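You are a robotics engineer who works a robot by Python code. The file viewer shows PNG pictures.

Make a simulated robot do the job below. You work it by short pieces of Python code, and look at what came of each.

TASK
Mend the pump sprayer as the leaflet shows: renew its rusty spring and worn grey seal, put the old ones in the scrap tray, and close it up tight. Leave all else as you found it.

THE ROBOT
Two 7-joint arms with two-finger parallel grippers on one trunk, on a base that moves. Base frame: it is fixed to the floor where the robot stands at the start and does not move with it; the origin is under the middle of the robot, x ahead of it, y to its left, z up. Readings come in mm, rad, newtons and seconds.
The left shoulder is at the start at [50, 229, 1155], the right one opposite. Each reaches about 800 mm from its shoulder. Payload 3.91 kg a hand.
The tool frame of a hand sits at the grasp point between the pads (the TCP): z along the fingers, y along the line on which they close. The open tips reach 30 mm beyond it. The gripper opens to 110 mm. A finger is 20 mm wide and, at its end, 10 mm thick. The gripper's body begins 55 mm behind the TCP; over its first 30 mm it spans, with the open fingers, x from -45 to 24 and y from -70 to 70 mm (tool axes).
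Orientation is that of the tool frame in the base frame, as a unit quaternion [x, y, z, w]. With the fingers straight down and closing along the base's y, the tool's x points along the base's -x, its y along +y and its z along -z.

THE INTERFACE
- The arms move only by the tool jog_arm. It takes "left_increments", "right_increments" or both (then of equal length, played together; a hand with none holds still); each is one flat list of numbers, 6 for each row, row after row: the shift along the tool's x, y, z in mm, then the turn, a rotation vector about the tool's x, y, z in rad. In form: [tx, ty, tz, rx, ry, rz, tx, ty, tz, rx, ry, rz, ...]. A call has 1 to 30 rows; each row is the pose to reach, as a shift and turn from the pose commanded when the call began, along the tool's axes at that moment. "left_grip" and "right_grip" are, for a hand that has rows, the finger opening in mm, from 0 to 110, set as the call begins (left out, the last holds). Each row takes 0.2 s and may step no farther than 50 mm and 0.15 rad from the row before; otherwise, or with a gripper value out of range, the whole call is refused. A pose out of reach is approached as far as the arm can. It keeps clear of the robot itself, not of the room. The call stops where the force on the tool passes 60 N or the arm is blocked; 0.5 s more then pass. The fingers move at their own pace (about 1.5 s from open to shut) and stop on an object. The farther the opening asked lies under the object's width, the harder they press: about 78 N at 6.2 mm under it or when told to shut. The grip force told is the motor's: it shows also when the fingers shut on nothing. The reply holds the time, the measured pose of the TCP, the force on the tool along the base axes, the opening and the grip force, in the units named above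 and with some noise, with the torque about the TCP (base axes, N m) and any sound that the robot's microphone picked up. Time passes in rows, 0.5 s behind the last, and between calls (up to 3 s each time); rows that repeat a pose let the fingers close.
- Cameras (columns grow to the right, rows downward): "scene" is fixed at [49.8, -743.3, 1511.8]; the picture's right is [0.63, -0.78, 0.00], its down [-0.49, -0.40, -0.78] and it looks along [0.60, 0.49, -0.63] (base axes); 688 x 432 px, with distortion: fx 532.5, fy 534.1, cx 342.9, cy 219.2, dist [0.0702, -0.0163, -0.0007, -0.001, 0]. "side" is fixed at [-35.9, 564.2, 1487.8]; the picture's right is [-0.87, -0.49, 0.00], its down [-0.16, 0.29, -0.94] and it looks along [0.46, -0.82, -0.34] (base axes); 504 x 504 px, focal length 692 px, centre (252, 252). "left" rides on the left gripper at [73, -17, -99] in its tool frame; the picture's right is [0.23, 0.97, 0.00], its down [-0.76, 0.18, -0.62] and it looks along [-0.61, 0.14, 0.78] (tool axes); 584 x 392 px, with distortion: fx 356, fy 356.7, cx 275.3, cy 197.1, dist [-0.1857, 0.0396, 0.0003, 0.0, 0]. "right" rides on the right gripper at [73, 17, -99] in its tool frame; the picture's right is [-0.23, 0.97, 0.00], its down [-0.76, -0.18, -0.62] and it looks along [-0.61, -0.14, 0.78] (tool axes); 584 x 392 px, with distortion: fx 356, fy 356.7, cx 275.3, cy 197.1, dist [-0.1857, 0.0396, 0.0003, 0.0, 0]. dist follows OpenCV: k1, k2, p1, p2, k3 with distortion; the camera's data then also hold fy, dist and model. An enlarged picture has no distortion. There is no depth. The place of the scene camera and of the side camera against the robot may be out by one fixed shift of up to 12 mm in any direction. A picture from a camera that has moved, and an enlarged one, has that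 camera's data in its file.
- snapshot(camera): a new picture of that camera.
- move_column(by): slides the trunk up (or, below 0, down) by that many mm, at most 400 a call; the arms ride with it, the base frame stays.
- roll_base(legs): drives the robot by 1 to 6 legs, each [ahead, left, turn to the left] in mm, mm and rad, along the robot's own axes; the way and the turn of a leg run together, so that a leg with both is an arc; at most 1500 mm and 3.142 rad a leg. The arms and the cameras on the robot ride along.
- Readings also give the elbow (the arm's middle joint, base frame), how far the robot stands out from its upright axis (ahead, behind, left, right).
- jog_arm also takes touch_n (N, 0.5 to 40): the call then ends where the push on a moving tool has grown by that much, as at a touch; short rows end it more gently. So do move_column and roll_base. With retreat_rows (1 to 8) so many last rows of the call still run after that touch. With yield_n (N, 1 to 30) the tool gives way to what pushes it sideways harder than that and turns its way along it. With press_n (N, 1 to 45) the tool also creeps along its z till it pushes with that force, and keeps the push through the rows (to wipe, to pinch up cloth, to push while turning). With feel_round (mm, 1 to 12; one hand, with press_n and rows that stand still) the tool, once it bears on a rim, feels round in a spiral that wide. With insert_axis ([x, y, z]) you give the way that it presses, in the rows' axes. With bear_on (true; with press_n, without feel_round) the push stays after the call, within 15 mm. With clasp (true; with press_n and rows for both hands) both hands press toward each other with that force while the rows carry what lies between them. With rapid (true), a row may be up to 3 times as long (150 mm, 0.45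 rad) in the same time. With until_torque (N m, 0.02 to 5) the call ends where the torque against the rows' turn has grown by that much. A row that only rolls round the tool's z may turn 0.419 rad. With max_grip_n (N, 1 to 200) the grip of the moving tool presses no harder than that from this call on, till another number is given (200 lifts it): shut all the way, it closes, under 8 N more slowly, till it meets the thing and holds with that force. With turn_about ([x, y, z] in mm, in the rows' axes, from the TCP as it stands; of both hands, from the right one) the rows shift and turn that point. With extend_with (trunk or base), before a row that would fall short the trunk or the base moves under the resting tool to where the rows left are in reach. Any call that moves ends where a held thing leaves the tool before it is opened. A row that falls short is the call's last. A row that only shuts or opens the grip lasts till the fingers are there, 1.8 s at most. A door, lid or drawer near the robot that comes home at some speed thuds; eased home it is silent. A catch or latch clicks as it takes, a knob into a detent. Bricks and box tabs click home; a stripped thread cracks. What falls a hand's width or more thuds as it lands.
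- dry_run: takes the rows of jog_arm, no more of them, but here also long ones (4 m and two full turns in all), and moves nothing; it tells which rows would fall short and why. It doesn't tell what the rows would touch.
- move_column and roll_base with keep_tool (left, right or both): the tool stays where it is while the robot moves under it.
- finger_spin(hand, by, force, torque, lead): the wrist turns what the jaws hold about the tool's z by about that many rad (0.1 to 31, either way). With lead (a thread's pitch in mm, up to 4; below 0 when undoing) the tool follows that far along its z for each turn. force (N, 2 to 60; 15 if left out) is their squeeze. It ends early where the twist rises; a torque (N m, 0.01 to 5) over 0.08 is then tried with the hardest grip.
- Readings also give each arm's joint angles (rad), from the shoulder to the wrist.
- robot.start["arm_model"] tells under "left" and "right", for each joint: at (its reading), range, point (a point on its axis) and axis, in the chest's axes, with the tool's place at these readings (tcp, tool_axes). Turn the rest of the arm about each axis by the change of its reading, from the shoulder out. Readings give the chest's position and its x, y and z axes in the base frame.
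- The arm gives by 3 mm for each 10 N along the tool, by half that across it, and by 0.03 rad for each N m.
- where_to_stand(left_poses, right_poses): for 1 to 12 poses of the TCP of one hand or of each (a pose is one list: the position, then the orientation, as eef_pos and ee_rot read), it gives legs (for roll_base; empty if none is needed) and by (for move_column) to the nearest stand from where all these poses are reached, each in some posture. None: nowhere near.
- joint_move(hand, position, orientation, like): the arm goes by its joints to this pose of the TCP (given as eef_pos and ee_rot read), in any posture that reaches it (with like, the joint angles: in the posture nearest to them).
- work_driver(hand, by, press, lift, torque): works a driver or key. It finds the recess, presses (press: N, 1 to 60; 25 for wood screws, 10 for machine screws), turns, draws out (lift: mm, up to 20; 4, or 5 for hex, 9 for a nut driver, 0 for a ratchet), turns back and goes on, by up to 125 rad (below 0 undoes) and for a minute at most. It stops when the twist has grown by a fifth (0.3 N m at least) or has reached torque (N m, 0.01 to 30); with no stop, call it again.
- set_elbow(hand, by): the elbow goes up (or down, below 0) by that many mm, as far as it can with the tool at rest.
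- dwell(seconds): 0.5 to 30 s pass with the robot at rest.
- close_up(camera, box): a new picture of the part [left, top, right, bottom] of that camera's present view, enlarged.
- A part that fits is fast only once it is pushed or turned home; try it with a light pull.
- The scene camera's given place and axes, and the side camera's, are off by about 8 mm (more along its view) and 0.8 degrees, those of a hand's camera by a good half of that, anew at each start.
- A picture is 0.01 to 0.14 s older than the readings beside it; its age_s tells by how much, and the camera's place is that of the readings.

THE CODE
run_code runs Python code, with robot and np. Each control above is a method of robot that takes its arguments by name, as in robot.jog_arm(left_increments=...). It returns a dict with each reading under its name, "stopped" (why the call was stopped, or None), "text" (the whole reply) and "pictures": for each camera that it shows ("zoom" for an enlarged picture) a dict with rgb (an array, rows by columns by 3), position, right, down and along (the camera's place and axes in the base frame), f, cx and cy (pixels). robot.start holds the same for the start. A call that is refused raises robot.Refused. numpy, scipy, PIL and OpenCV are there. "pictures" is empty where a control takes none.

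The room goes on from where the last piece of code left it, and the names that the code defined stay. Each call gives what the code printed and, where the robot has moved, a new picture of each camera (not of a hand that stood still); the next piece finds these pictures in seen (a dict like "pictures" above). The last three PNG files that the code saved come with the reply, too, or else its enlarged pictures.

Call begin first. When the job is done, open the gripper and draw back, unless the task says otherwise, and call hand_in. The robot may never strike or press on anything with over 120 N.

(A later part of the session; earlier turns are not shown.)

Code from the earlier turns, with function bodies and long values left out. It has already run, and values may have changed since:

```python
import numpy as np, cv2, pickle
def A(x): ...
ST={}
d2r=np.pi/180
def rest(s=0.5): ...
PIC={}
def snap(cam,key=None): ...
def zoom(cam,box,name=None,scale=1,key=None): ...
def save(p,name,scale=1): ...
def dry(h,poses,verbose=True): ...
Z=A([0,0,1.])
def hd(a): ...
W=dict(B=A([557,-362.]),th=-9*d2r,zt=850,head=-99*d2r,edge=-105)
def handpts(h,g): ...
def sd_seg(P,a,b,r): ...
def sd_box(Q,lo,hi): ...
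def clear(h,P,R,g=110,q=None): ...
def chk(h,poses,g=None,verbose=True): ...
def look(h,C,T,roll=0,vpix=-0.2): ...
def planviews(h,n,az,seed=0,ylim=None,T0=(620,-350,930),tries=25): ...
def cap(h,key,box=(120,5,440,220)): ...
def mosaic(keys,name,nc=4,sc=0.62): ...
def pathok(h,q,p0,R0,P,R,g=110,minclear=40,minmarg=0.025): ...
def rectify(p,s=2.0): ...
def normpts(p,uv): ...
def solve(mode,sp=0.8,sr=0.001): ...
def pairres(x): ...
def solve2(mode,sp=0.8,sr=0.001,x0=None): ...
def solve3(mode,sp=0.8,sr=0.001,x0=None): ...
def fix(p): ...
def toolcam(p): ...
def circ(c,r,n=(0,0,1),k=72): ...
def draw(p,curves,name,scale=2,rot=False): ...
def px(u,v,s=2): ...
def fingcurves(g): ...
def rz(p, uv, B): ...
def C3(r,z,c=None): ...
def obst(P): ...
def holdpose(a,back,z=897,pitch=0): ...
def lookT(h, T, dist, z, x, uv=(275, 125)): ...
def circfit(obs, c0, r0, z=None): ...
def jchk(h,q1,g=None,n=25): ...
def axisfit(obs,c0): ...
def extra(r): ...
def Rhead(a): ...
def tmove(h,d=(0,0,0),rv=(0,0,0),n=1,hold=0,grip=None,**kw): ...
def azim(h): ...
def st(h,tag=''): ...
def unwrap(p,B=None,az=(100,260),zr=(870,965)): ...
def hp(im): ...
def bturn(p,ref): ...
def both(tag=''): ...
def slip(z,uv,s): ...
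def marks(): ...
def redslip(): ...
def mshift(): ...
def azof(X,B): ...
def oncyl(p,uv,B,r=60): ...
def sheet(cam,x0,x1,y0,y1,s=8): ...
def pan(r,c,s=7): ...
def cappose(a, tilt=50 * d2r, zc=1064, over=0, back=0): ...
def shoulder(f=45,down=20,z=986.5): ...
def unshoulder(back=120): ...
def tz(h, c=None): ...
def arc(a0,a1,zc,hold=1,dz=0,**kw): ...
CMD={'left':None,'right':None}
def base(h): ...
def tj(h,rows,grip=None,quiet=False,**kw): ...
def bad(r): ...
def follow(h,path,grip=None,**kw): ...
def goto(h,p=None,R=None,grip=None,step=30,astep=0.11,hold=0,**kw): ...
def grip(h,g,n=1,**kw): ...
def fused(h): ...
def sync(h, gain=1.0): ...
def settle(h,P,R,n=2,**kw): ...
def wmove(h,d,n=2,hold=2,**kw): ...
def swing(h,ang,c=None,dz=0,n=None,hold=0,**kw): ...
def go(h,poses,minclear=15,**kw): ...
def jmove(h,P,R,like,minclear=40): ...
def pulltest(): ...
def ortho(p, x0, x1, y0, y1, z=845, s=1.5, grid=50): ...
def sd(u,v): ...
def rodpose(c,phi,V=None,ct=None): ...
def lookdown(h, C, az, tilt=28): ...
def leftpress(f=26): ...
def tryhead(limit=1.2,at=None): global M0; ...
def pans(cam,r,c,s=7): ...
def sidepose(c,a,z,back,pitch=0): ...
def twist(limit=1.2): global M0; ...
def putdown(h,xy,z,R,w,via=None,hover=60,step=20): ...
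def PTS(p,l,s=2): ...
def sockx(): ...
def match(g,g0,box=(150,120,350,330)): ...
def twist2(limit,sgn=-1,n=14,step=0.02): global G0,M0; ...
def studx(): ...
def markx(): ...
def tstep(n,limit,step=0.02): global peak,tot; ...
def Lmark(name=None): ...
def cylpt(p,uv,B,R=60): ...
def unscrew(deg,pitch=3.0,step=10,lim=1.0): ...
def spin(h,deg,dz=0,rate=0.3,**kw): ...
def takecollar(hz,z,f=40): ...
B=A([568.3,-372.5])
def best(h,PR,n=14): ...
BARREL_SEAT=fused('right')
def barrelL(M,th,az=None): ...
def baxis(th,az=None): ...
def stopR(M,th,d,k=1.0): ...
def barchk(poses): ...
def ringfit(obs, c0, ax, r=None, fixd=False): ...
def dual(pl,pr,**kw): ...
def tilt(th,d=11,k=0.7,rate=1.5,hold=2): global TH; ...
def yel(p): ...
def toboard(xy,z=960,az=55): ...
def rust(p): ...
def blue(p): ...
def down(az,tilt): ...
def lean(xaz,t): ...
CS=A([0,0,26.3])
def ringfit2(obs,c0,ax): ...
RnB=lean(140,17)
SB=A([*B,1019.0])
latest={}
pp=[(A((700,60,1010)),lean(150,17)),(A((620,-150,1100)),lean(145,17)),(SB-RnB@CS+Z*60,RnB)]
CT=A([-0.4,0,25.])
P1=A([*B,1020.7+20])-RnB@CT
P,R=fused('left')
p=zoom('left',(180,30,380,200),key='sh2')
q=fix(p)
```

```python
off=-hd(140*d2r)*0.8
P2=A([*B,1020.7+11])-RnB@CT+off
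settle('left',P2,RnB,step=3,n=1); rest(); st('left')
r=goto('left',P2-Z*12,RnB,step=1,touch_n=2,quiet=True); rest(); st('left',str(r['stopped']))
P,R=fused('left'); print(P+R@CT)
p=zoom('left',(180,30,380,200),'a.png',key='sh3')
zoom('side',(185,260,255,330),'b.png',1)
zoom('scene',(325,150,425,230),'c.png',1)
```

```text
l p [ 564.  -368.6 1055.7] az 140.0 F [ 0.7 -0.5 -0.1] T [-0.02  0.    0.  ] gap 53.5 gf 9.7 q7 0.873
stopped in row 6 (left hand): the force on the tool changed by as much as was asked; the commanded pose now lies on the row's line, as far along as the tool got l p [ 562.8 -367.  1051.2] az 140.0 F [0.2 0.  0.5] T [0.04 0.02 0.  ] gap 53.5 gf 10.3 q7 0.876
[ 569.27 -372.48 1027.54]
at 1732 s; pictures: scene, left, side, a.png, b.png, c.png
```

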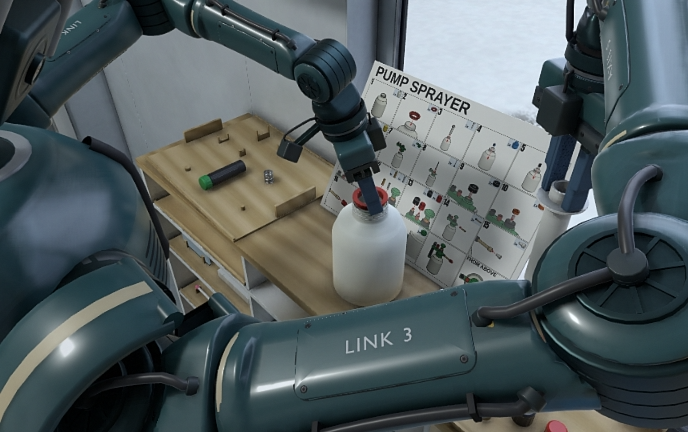

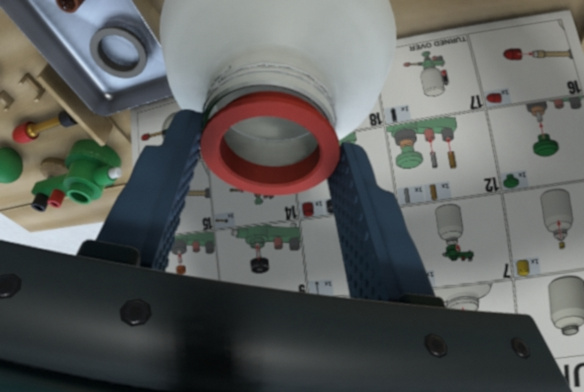

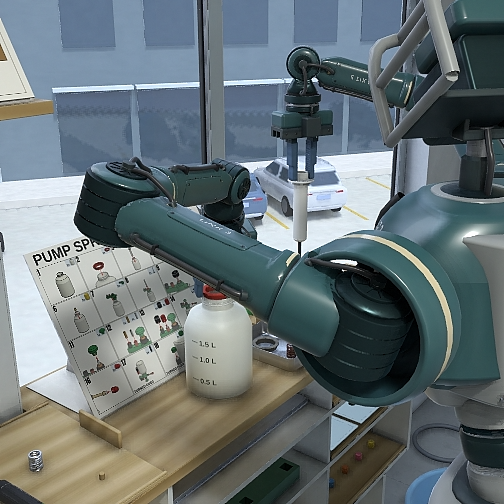

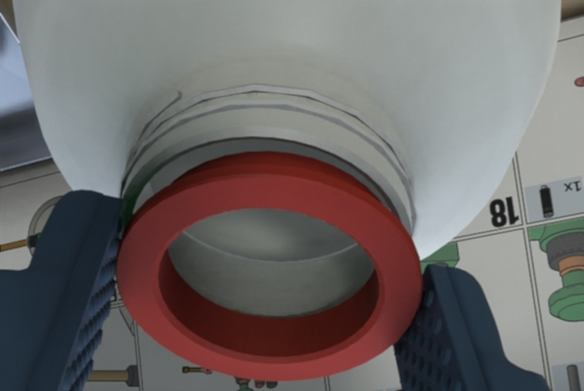

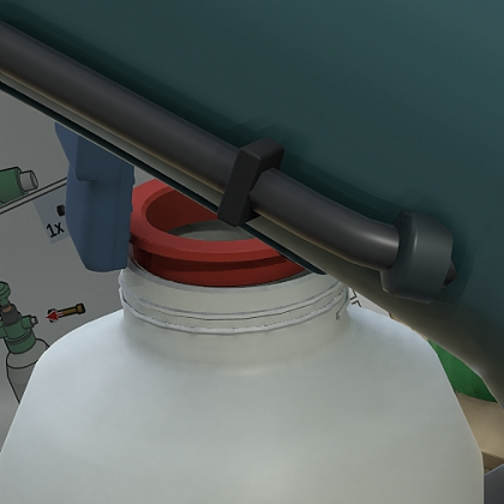

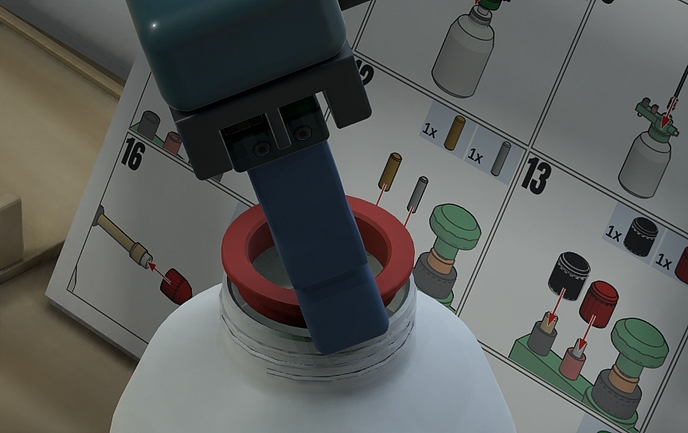

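```python
p=PIC['sh3']; q=fix(p); P,R=p['tool']; P,R=fused('left'); C=P+R@CT
print(C)
im=draw(q,[circ([*B,1017.4],27),circ([*B,1017.4],24),circ(C,27),circ(C-Z*10,23.3)],'a.png')
save(p,'b.png',2)
```

```text
[ 569.27 -372.48 1027.54]
at 1732 s; pictures: a.png, b.png
```

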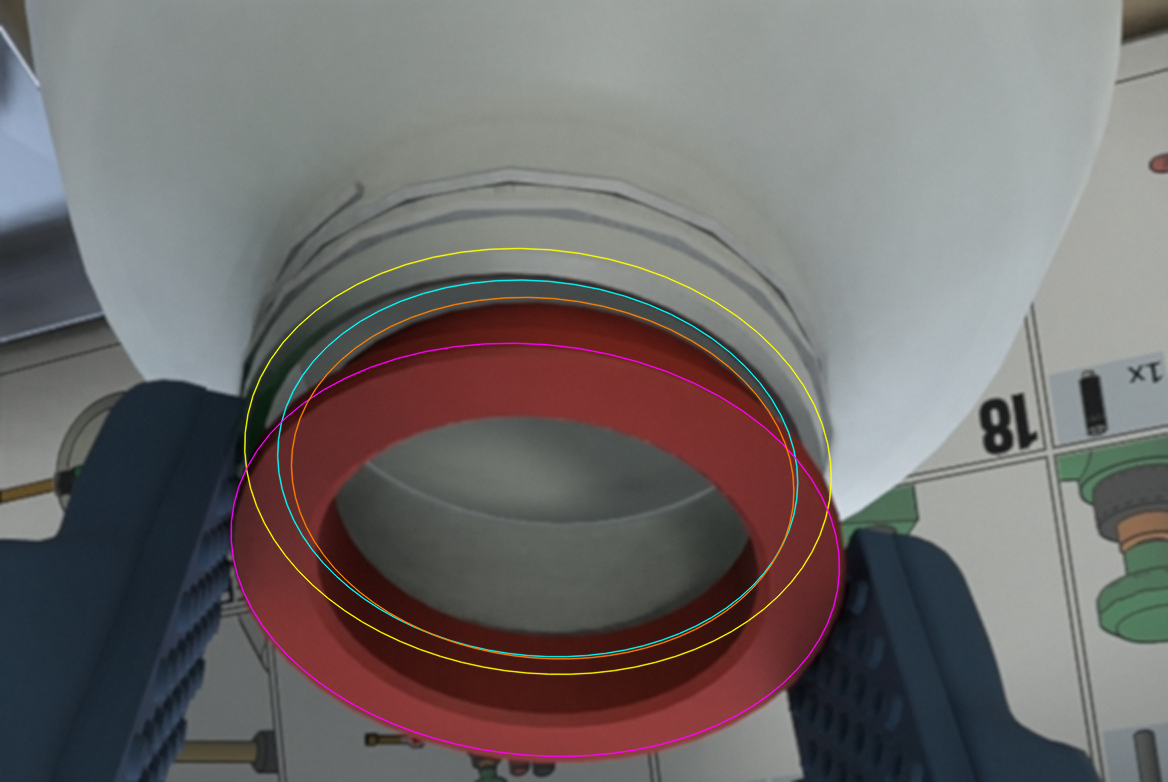

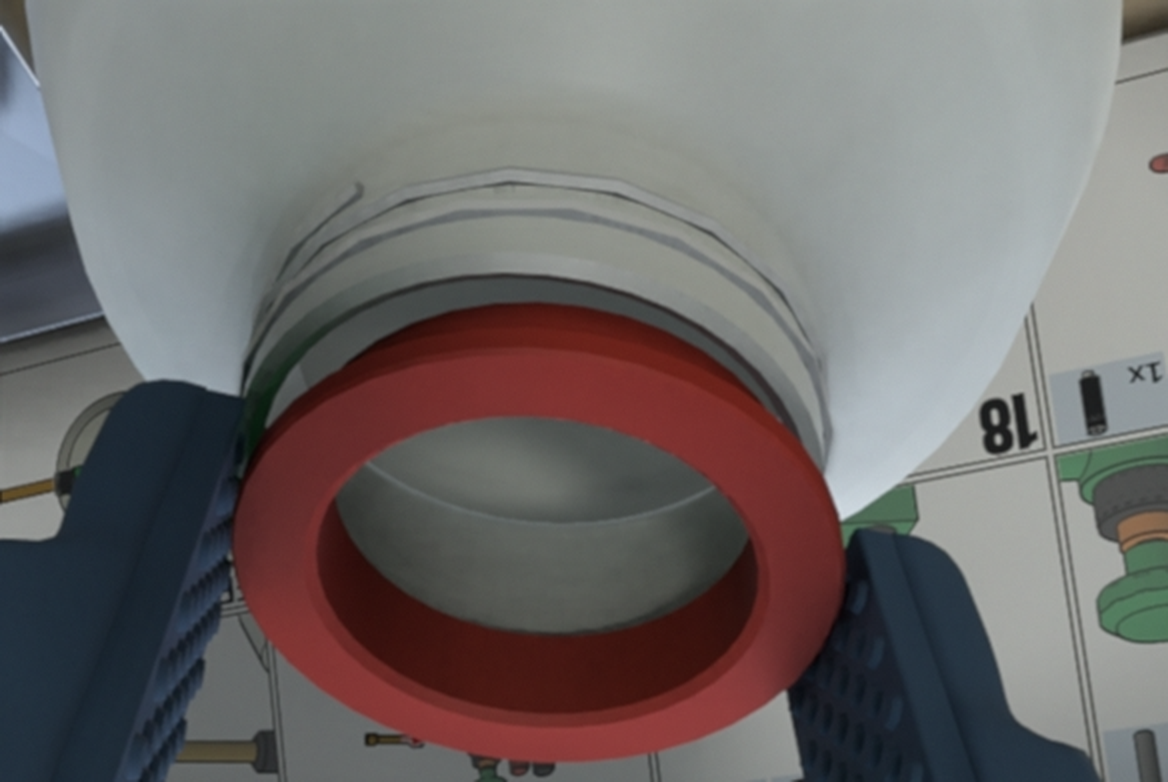

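```python
P0,_=fused('left')
P3=P0+hd(140*d2r)*1.3+Z*0.5
CMD['left']=(P0,fused('left')[1])
goto('left',P3,RnB,hold=2); rest()
for i in range(8):
    wmove('left',(0,0,-1),n=1,hold=3)
    P,R=fused('left'); print(i,P+R@CT,ST['left_force'],ST['left_wrist_torque'])
    if ST['left_force'][2]>2: break
p=zoom('left',(180,30,380,200),'a.png',2,key='sh4')
zoom('side',(185,260,255,330),'b.png',1)
zoom('scene',(325,150,425,230),'c.png',1)
```

```text
0 [ 567.7  -372.25 1027.53] [0.6, -1.3, -0.2] [0.04, 0.0, 0.04]
1 [ 567.47 -371.51 1028.  ] [0.5, -0.6, 3.2] [0.03, -0.03, -0.02]
at 1735 s; pictures: scene, side, a.png, b.png, c.png
```

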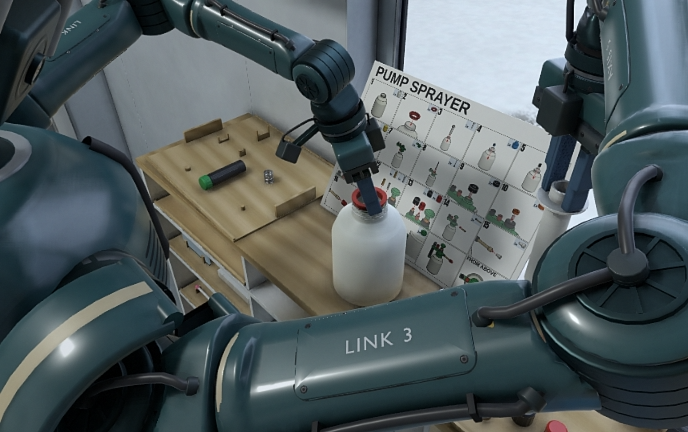

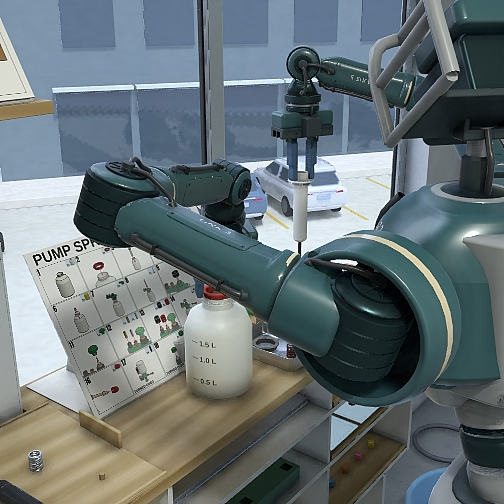

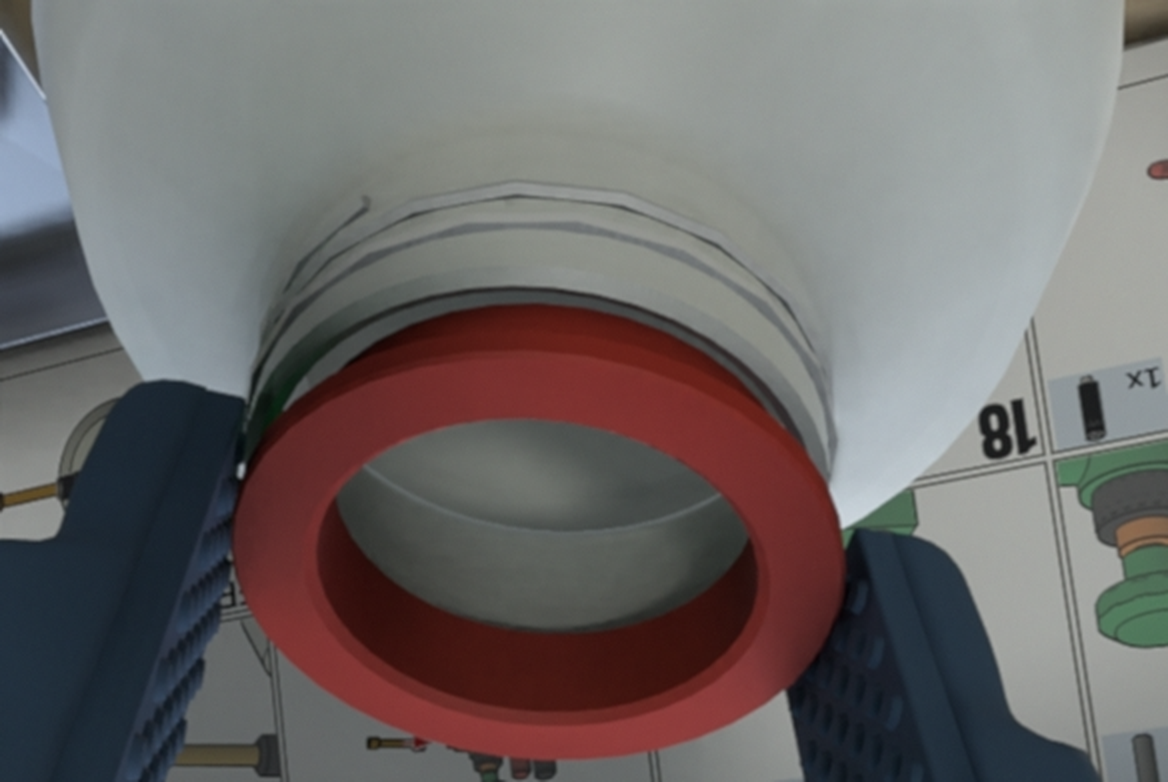

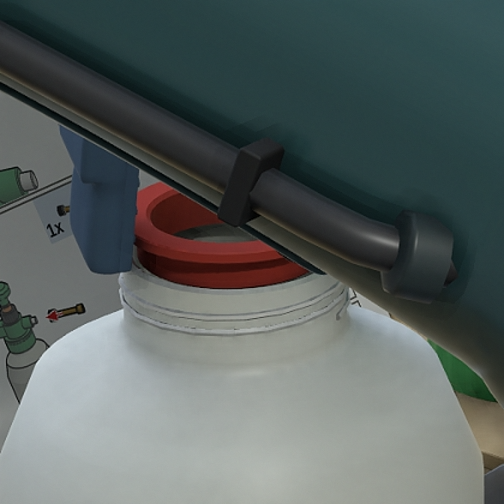

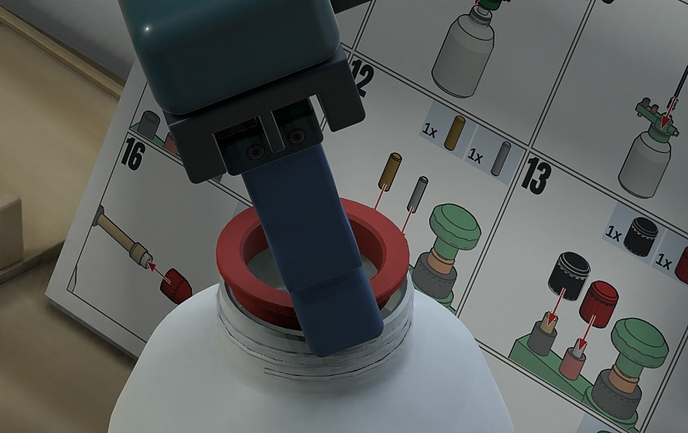

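```python
wmove('left',(0,0,1.5),n=1,hold=3); rest(); st('left')
p=zoom('left',(195,65,345,165),key='sh5')
im=(255*(p['rgb']/255.)**0.7).astype(np.uint8); save(im,'a.png',2)
zoom('side',(198,280,238,310),'b.png',2)
zoom('scene',(345,178,395,218),'c.png',1.5)
```

```text
l p [ 562.  -366.3 1051.9] az 140.0 F [-0.6 -0.2  0.1] T [ 0.   -0.01  0.  ] gap 53.1 gf 10.0 q7 0.881
at 1737 s; pictures: scene, side, a.png, b.png, c.png
```

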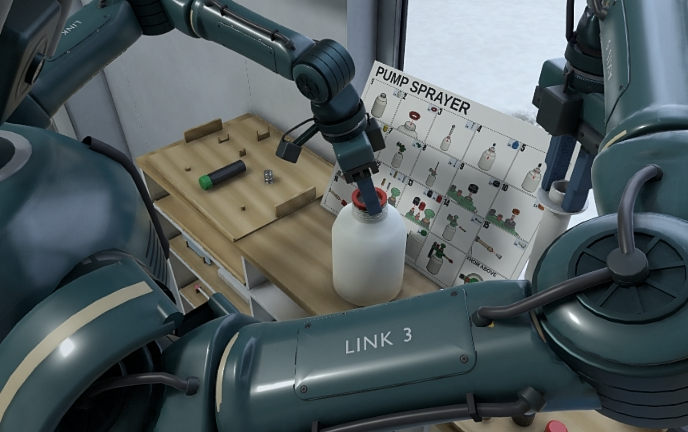

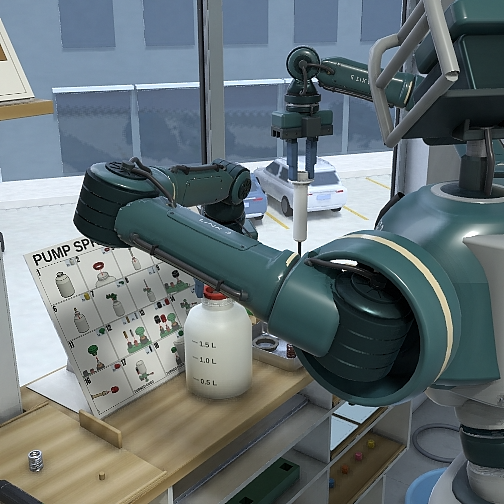

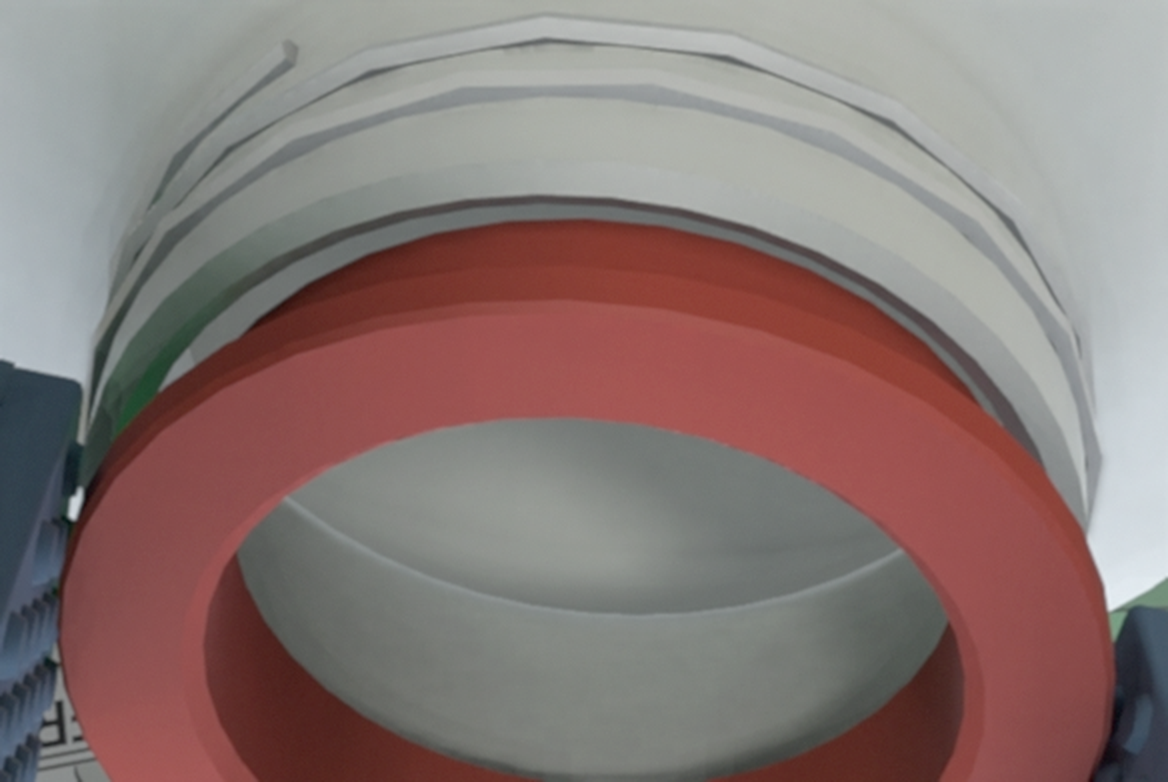

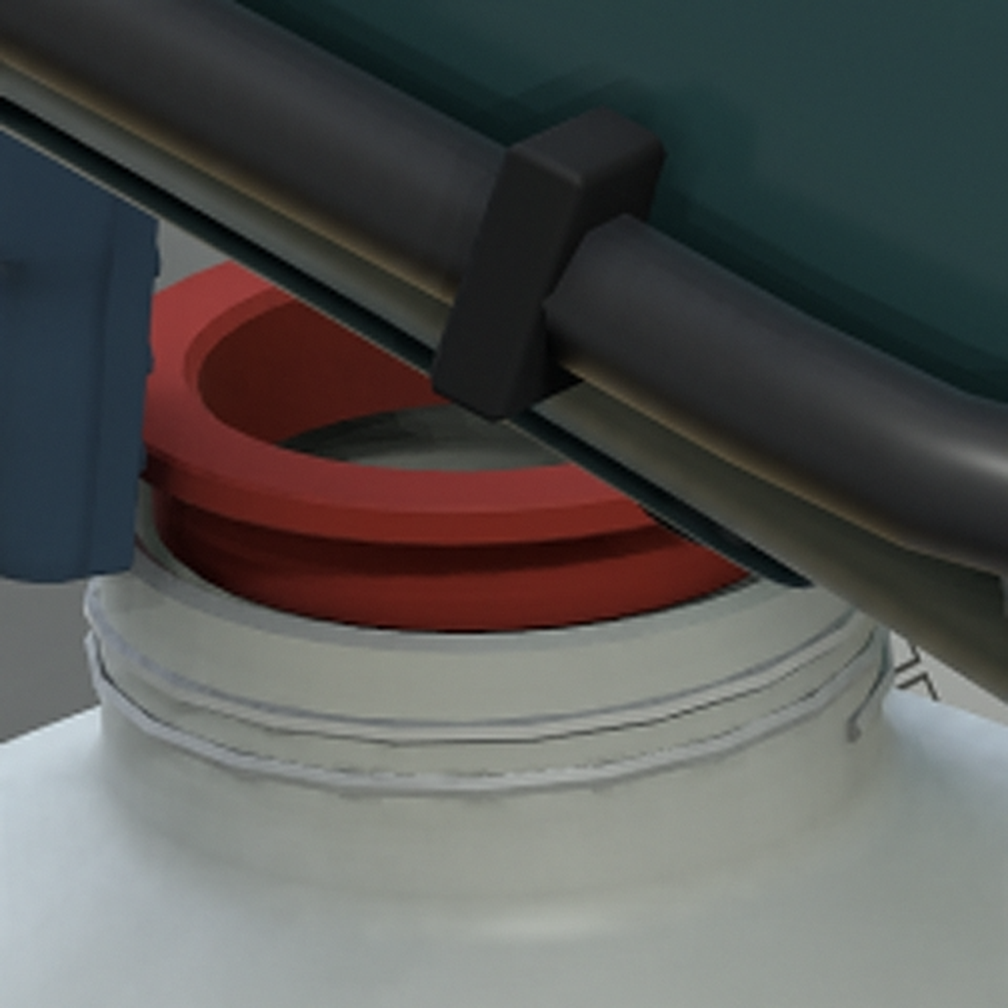

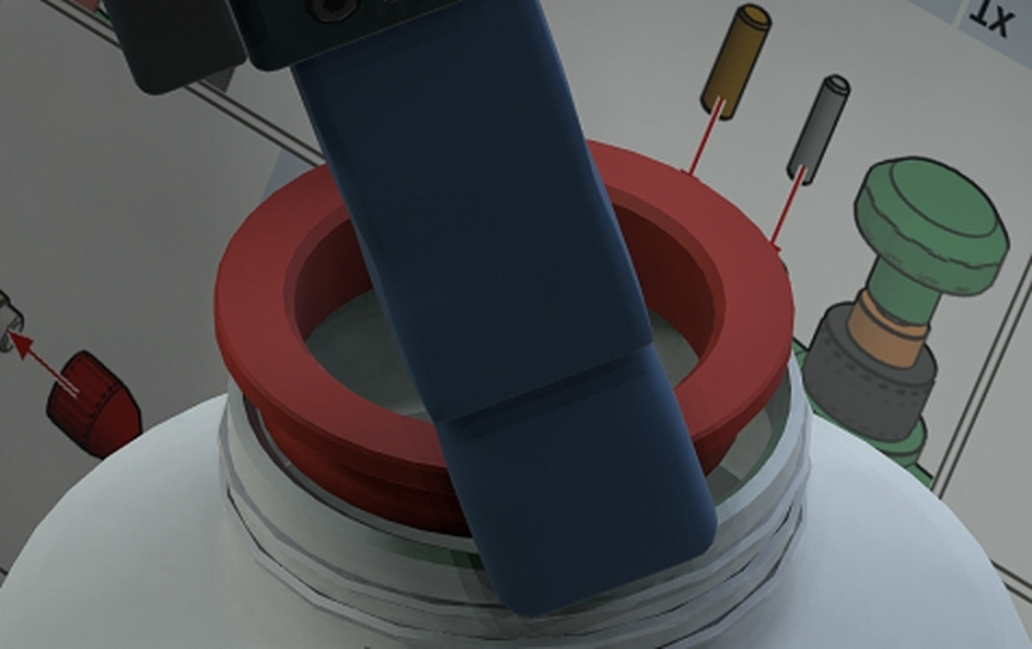

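```python
wmove('left',-hd(50*d2r)*1.1-hd(135*d2r)*0.7,n=1,hold=3); rest()
for i in range(9):
    wmove('left',(0,0,-1),n=1,hold=3)
    P,R=fused('left'); print(i,P+R@CT,ST['left_force'],ST['left_wrist_torque'])
    if ST['left_force'][2]>2: break
p=zoom('left',(195,65,345,165),key='sh6')
im=(255*(p['rgb']/255.)**0.7).astype(np.uint8); save(im,'a.png',2)
zoom('side',(198,280,238,310),'b.png',1.5)
zoom('scene',(345,178,395,218),'c.png',1.5)
```

```text
0 [ 568.04 -372.53 1027.69] [-0.5, -0.3, 0.4] [-0.01, -0.03, 0.01]
1 [ 568.55 -373.17 1026.71] [0.0, 0.0, 0.0] [0.05, 0.0, 0.05]
2 [ 568.73 -373.27 1025.58] [-0.2, 1.1, -0.3] [0.01, -0.03, 0.01]
3 [ 566.81 -372.67 1024.69] [0.7, 0.2, 0.6] [0.03, -0.02, -0.01]
4 [ 567.11 -372.86 1024.23] [0.0, 0.7, 2.7] [-0.03, -0.01, 0.02]
at 1743 s; pictures: scene, left, side, a.png, b.png, c.png
```

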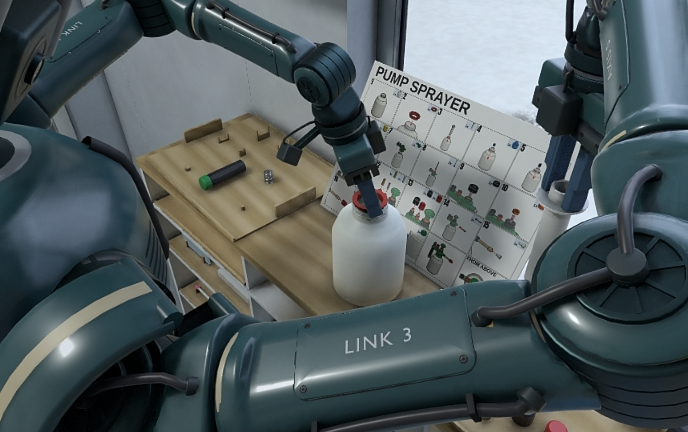

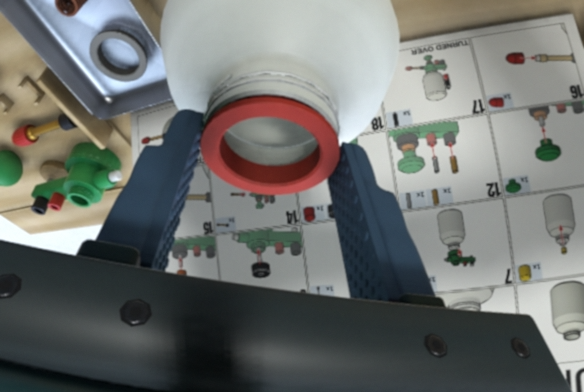

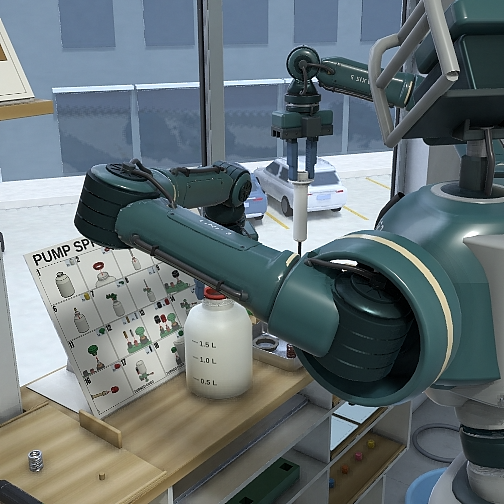

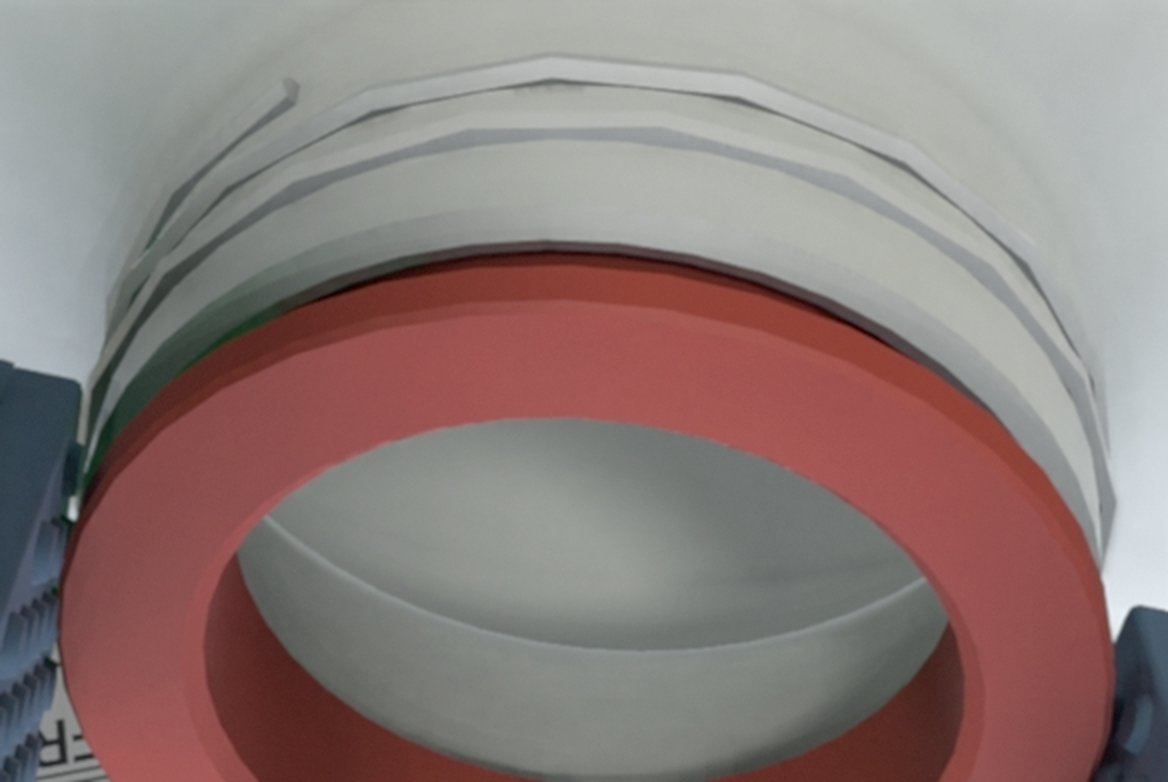

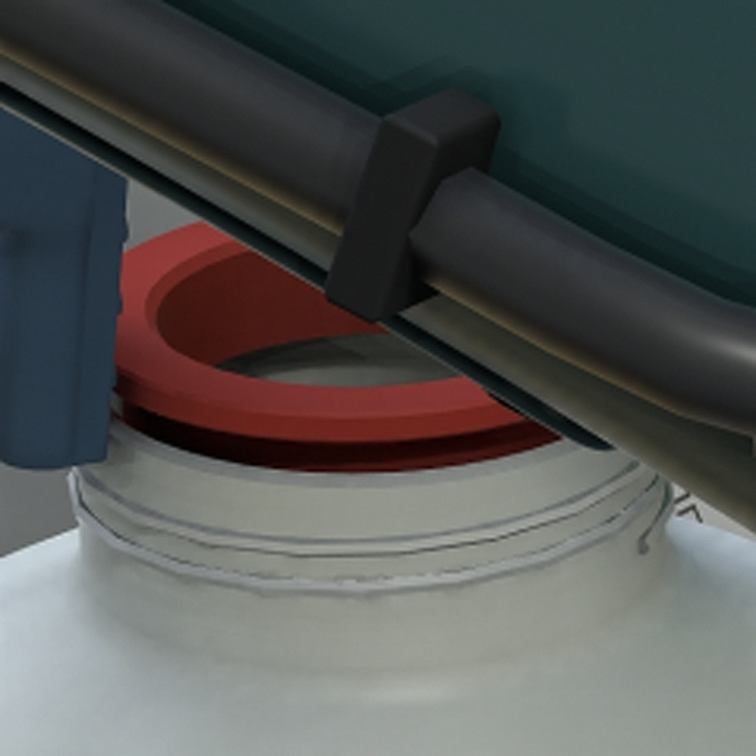

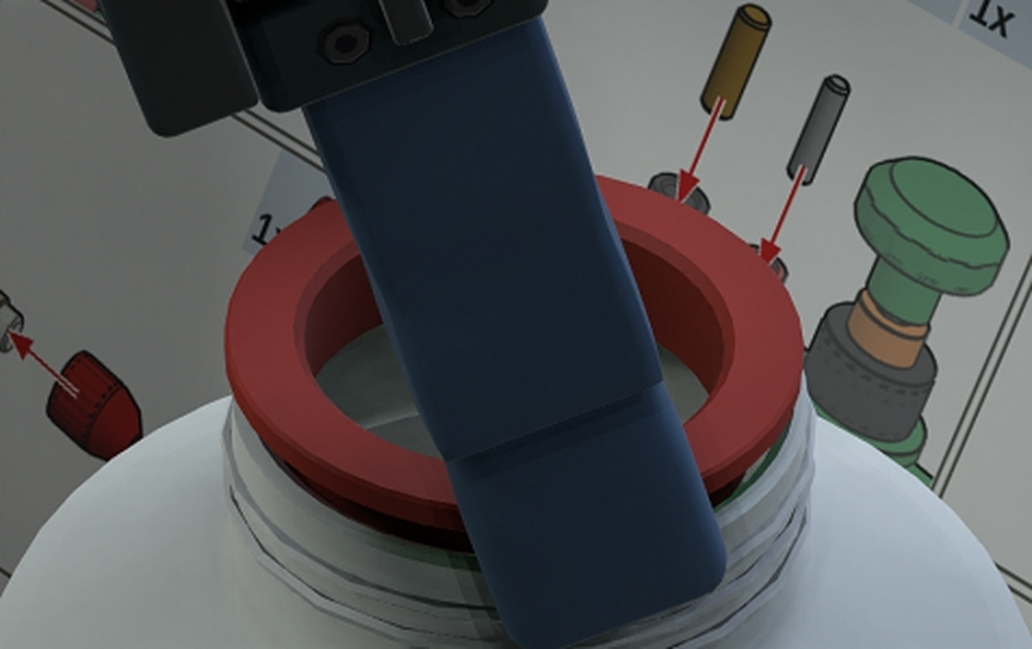

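```python
wmove('left',(0,0,1.0),n=1,hold=2)
grip('left',58,n=5,max_grip_n=6); grip('left',72,n=3)
wmove('left',(0,0,45),n=5,hold=2); rest(); st('left')
p=zoom('left',(190,0,370,130),'a.png',2,key='sh7')
zoom('side',(198,280,238,310),'b.png',1.5)
zoom('scene',(345,178,395,218),'c.png',1.5)
```

```text
l p [ 562.9 -368.3 1091.7] az 140.0 F [ 0.3 -0.3  0.8] T [-0.04  0.01 -0.01] gap 72.6 gf 0.3 q7 0.845
at 1748 s; pictures: scene, left, side, a.png, b.png, c.png
```

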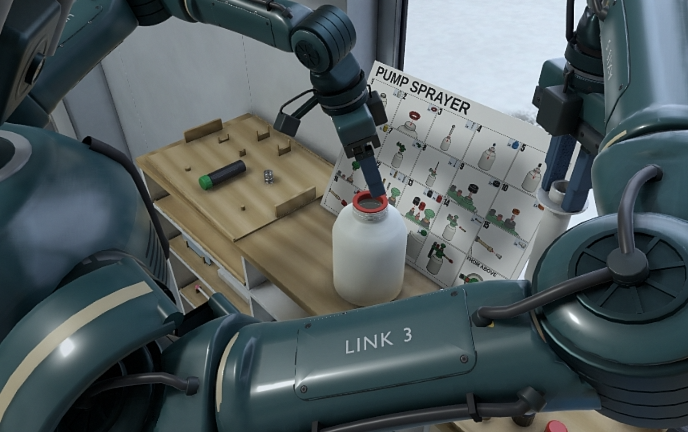

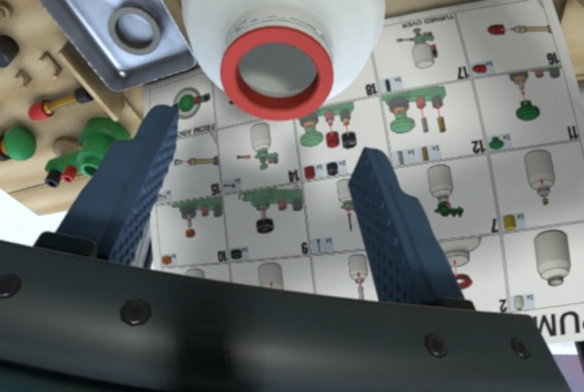

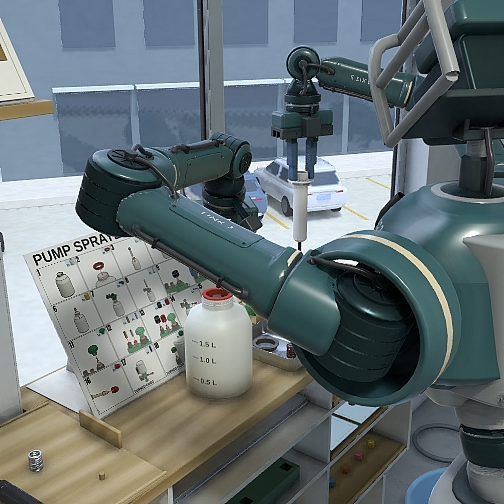

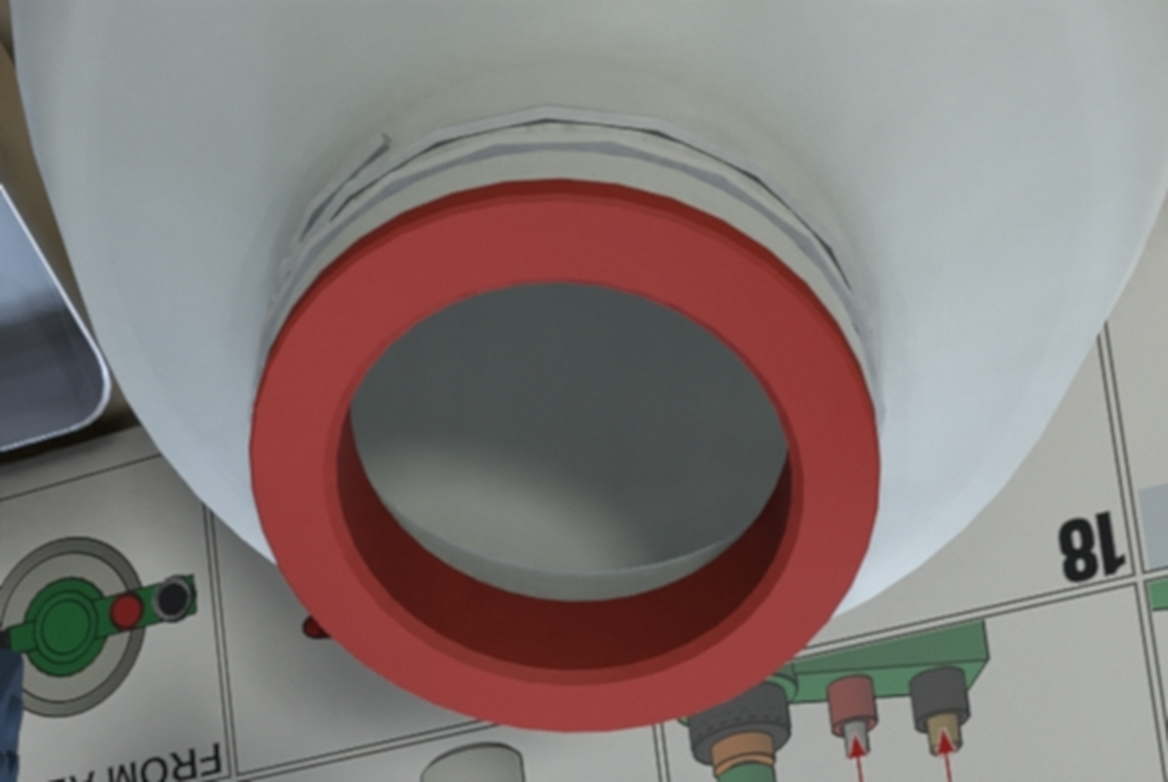

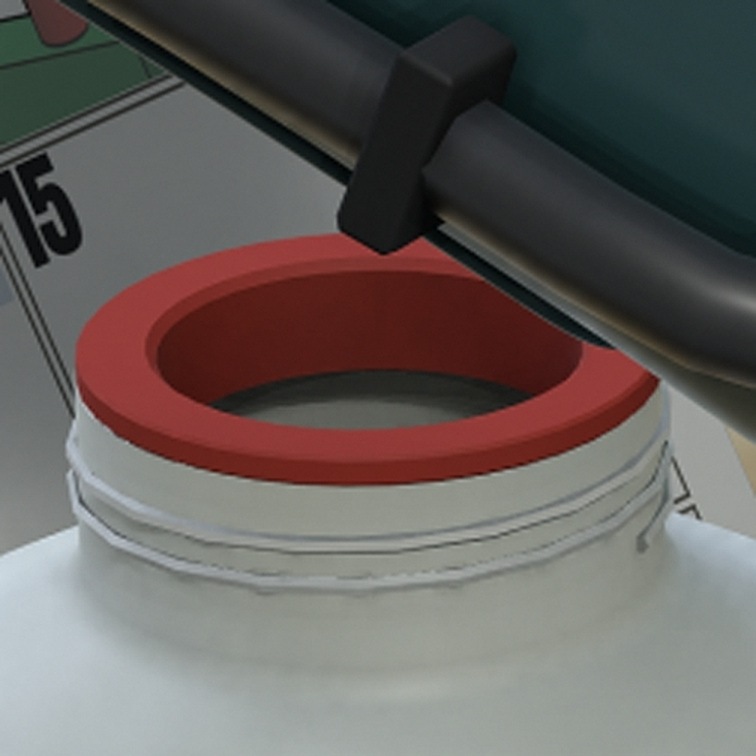

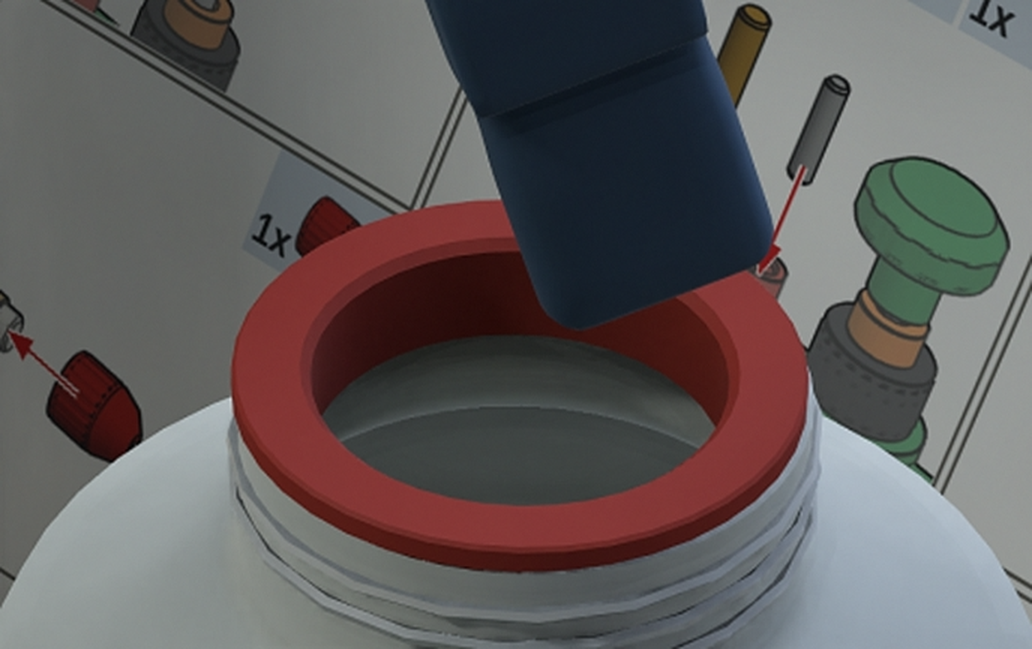

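```python
def redmask(im):
    im=im.astype(float); return (im[...,0]>1.5*im[...,1])&(im[...,0]>1.5*im[...,2])&(im[...,0]>40)
q=fix(PIC['sh7'])
pts=[px(*t) for t in [(250,455),(275,560),(340,650),(450,712),(580,731),(700,712),(800,645),(865,545),(880,470)]]
print(circfit([(q,u) for u in pts],[*B,1020.7],27,z=1020.3))
pts=[px(*t) for t in [(324,450),(360,372),(450,300),(560,281),(670,305),(770,385),(803,490),(770,595),(680,665),(575,684),(460,655),(360,570)]]
print(circfit([(q,u) for u in pts],[*B,1020.7],20,z=1020.7))
Rs=down(40,0)
pp=[(A((620,-150,1110)),lean(110,8)),(A((671,-29,1000)),down(80,0))]
chk('left',pp); dry('left',pp)
```

```text
(array([ 568.23, -373.55,   27.  ]), array([-0.17, -0.13,  0.35,  0.13, -0.25,  0.15, -0.28, -0.08,  0.28]))
(array([ 568.27, -373.1 ,   20.46]), array([ 0.48,  0.05,  0.07, -0.15, -0.13, -0.02, -0.08,  0.14,  0.24,  0.06, -0.37, -0.27]))
  chk [ 620. -150. 1110.] clear 38 fing/neck ikerr 0 [ 1.93  0.79 -1.69  1.65  1.86 -1.55 -0.21]
  chk [ 671.  -29. 1000.] clear 113 fing/leaf ikerr 0 [ 1.74  0.91 -1.79  1.45  1.69 -1.5  -1.07]
dry: every row is in reach
at 1748 s; pictures: scene, side
```

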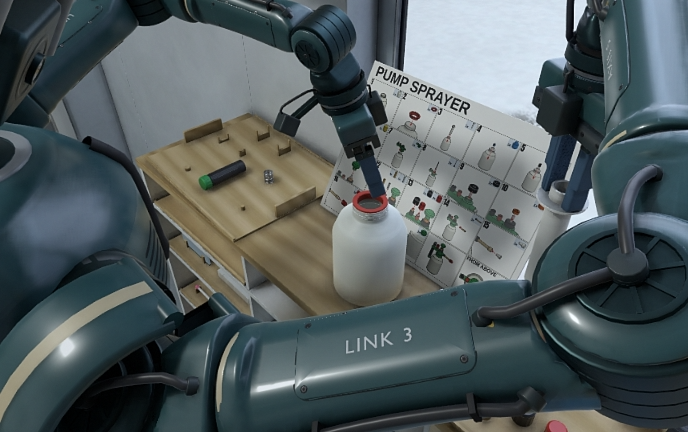

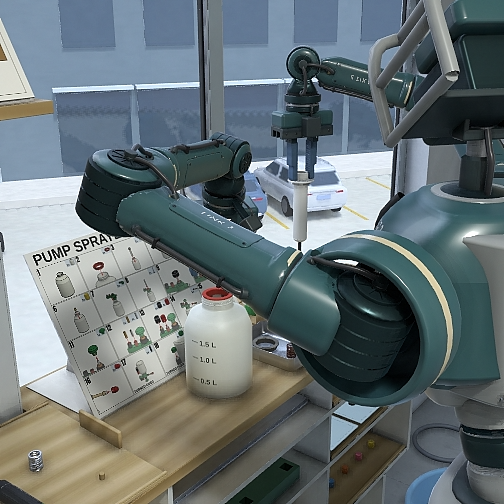

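```python
B=A([568.3,-373.1]); W['B']=B
go('left',pp,step=25)
print(BARREL_SEAT)
Rb=Rhead(-35*d2r)
pr=[(A((540,-640,1256)),Rb),(A((*B,1256)),Rb)]
chk('right',pr); dry('right',pr)
st('right')
```

```text
(array([ 567.66, -371.45, 1055.71]), array([[ 0.82, -0.57, -0.  ],
       [-0.57, -0.82, -0.  ],
       [-0.  ,  0.  , -1.  ]]))
  chk [ 540. -640. 1256.] clear 232 cam/wall ikerr 0 [ 2.27  0.75 -1.82  1.29 -1.15  1.94  1.02]
  chk [ 568. -373. 1256.] clear 203 fing/neck ikerr 0 [ 2.22  0.16 -1.73  1.13 -0.97  1.8   1.45]
dry: every row is in reach
 r p [ 540.2 -639.8 1200.6] az -34.8 F [0.4 0.3 0.1] T [ 0.01  0.   -0.04] gap 26.6 gf 30.4 q7 1.056
at 1752 s; pictures: scene, left, side
```

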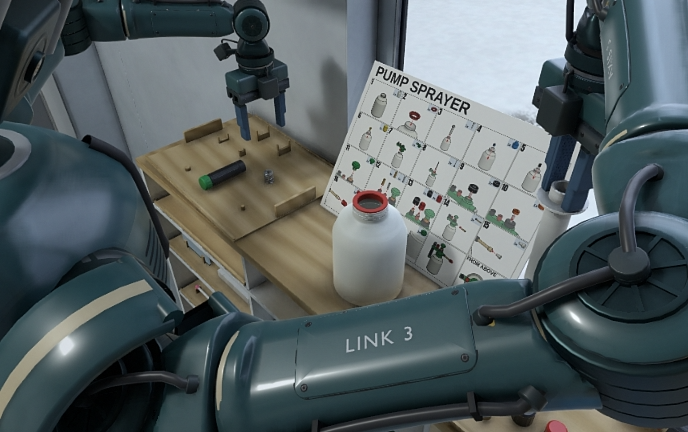

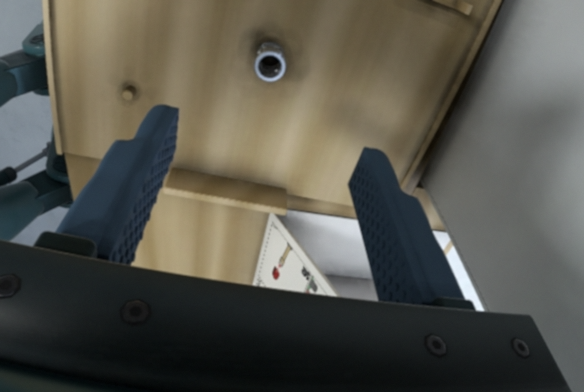

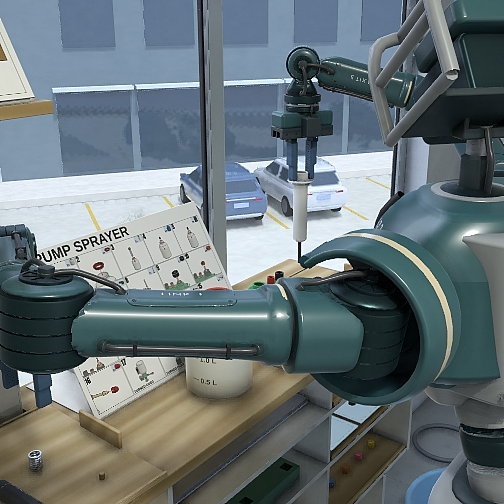

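```python
zoom('left',(220,20,320,100),key='spr0')
go('left',[(A((671,-29,1120)),down(80,0))],step=25)
go('right',pr,step=18)
settle('right',pr[-1][0],Rb); rest(); st('right')
p=zoom('scene',(310,60,460,240),key='bt_sc'); q=fix(p)
draw(q,[circ([*B,1020.7],27),A([[*B,1020],[*B,1240]])],'a.png',1.5)
p=zoom('side',(160,150,280,330),key='bt_si'); q=fix(p)
draw(q,[circ([*B,1020.7],27),A([[*B,1020],[*B,1240]])],'b.png',1.5)
```

```text
r p [ 567.1 -372.4 1255.4] az -35.4 F [ 0.2 -0.7 -1.1] T [-0.01  0.    0.03] gap 26.6 gf 30.5 q7 1.415
at 1761 s; pictures: scene, right, left, side, a.png, b.png
```

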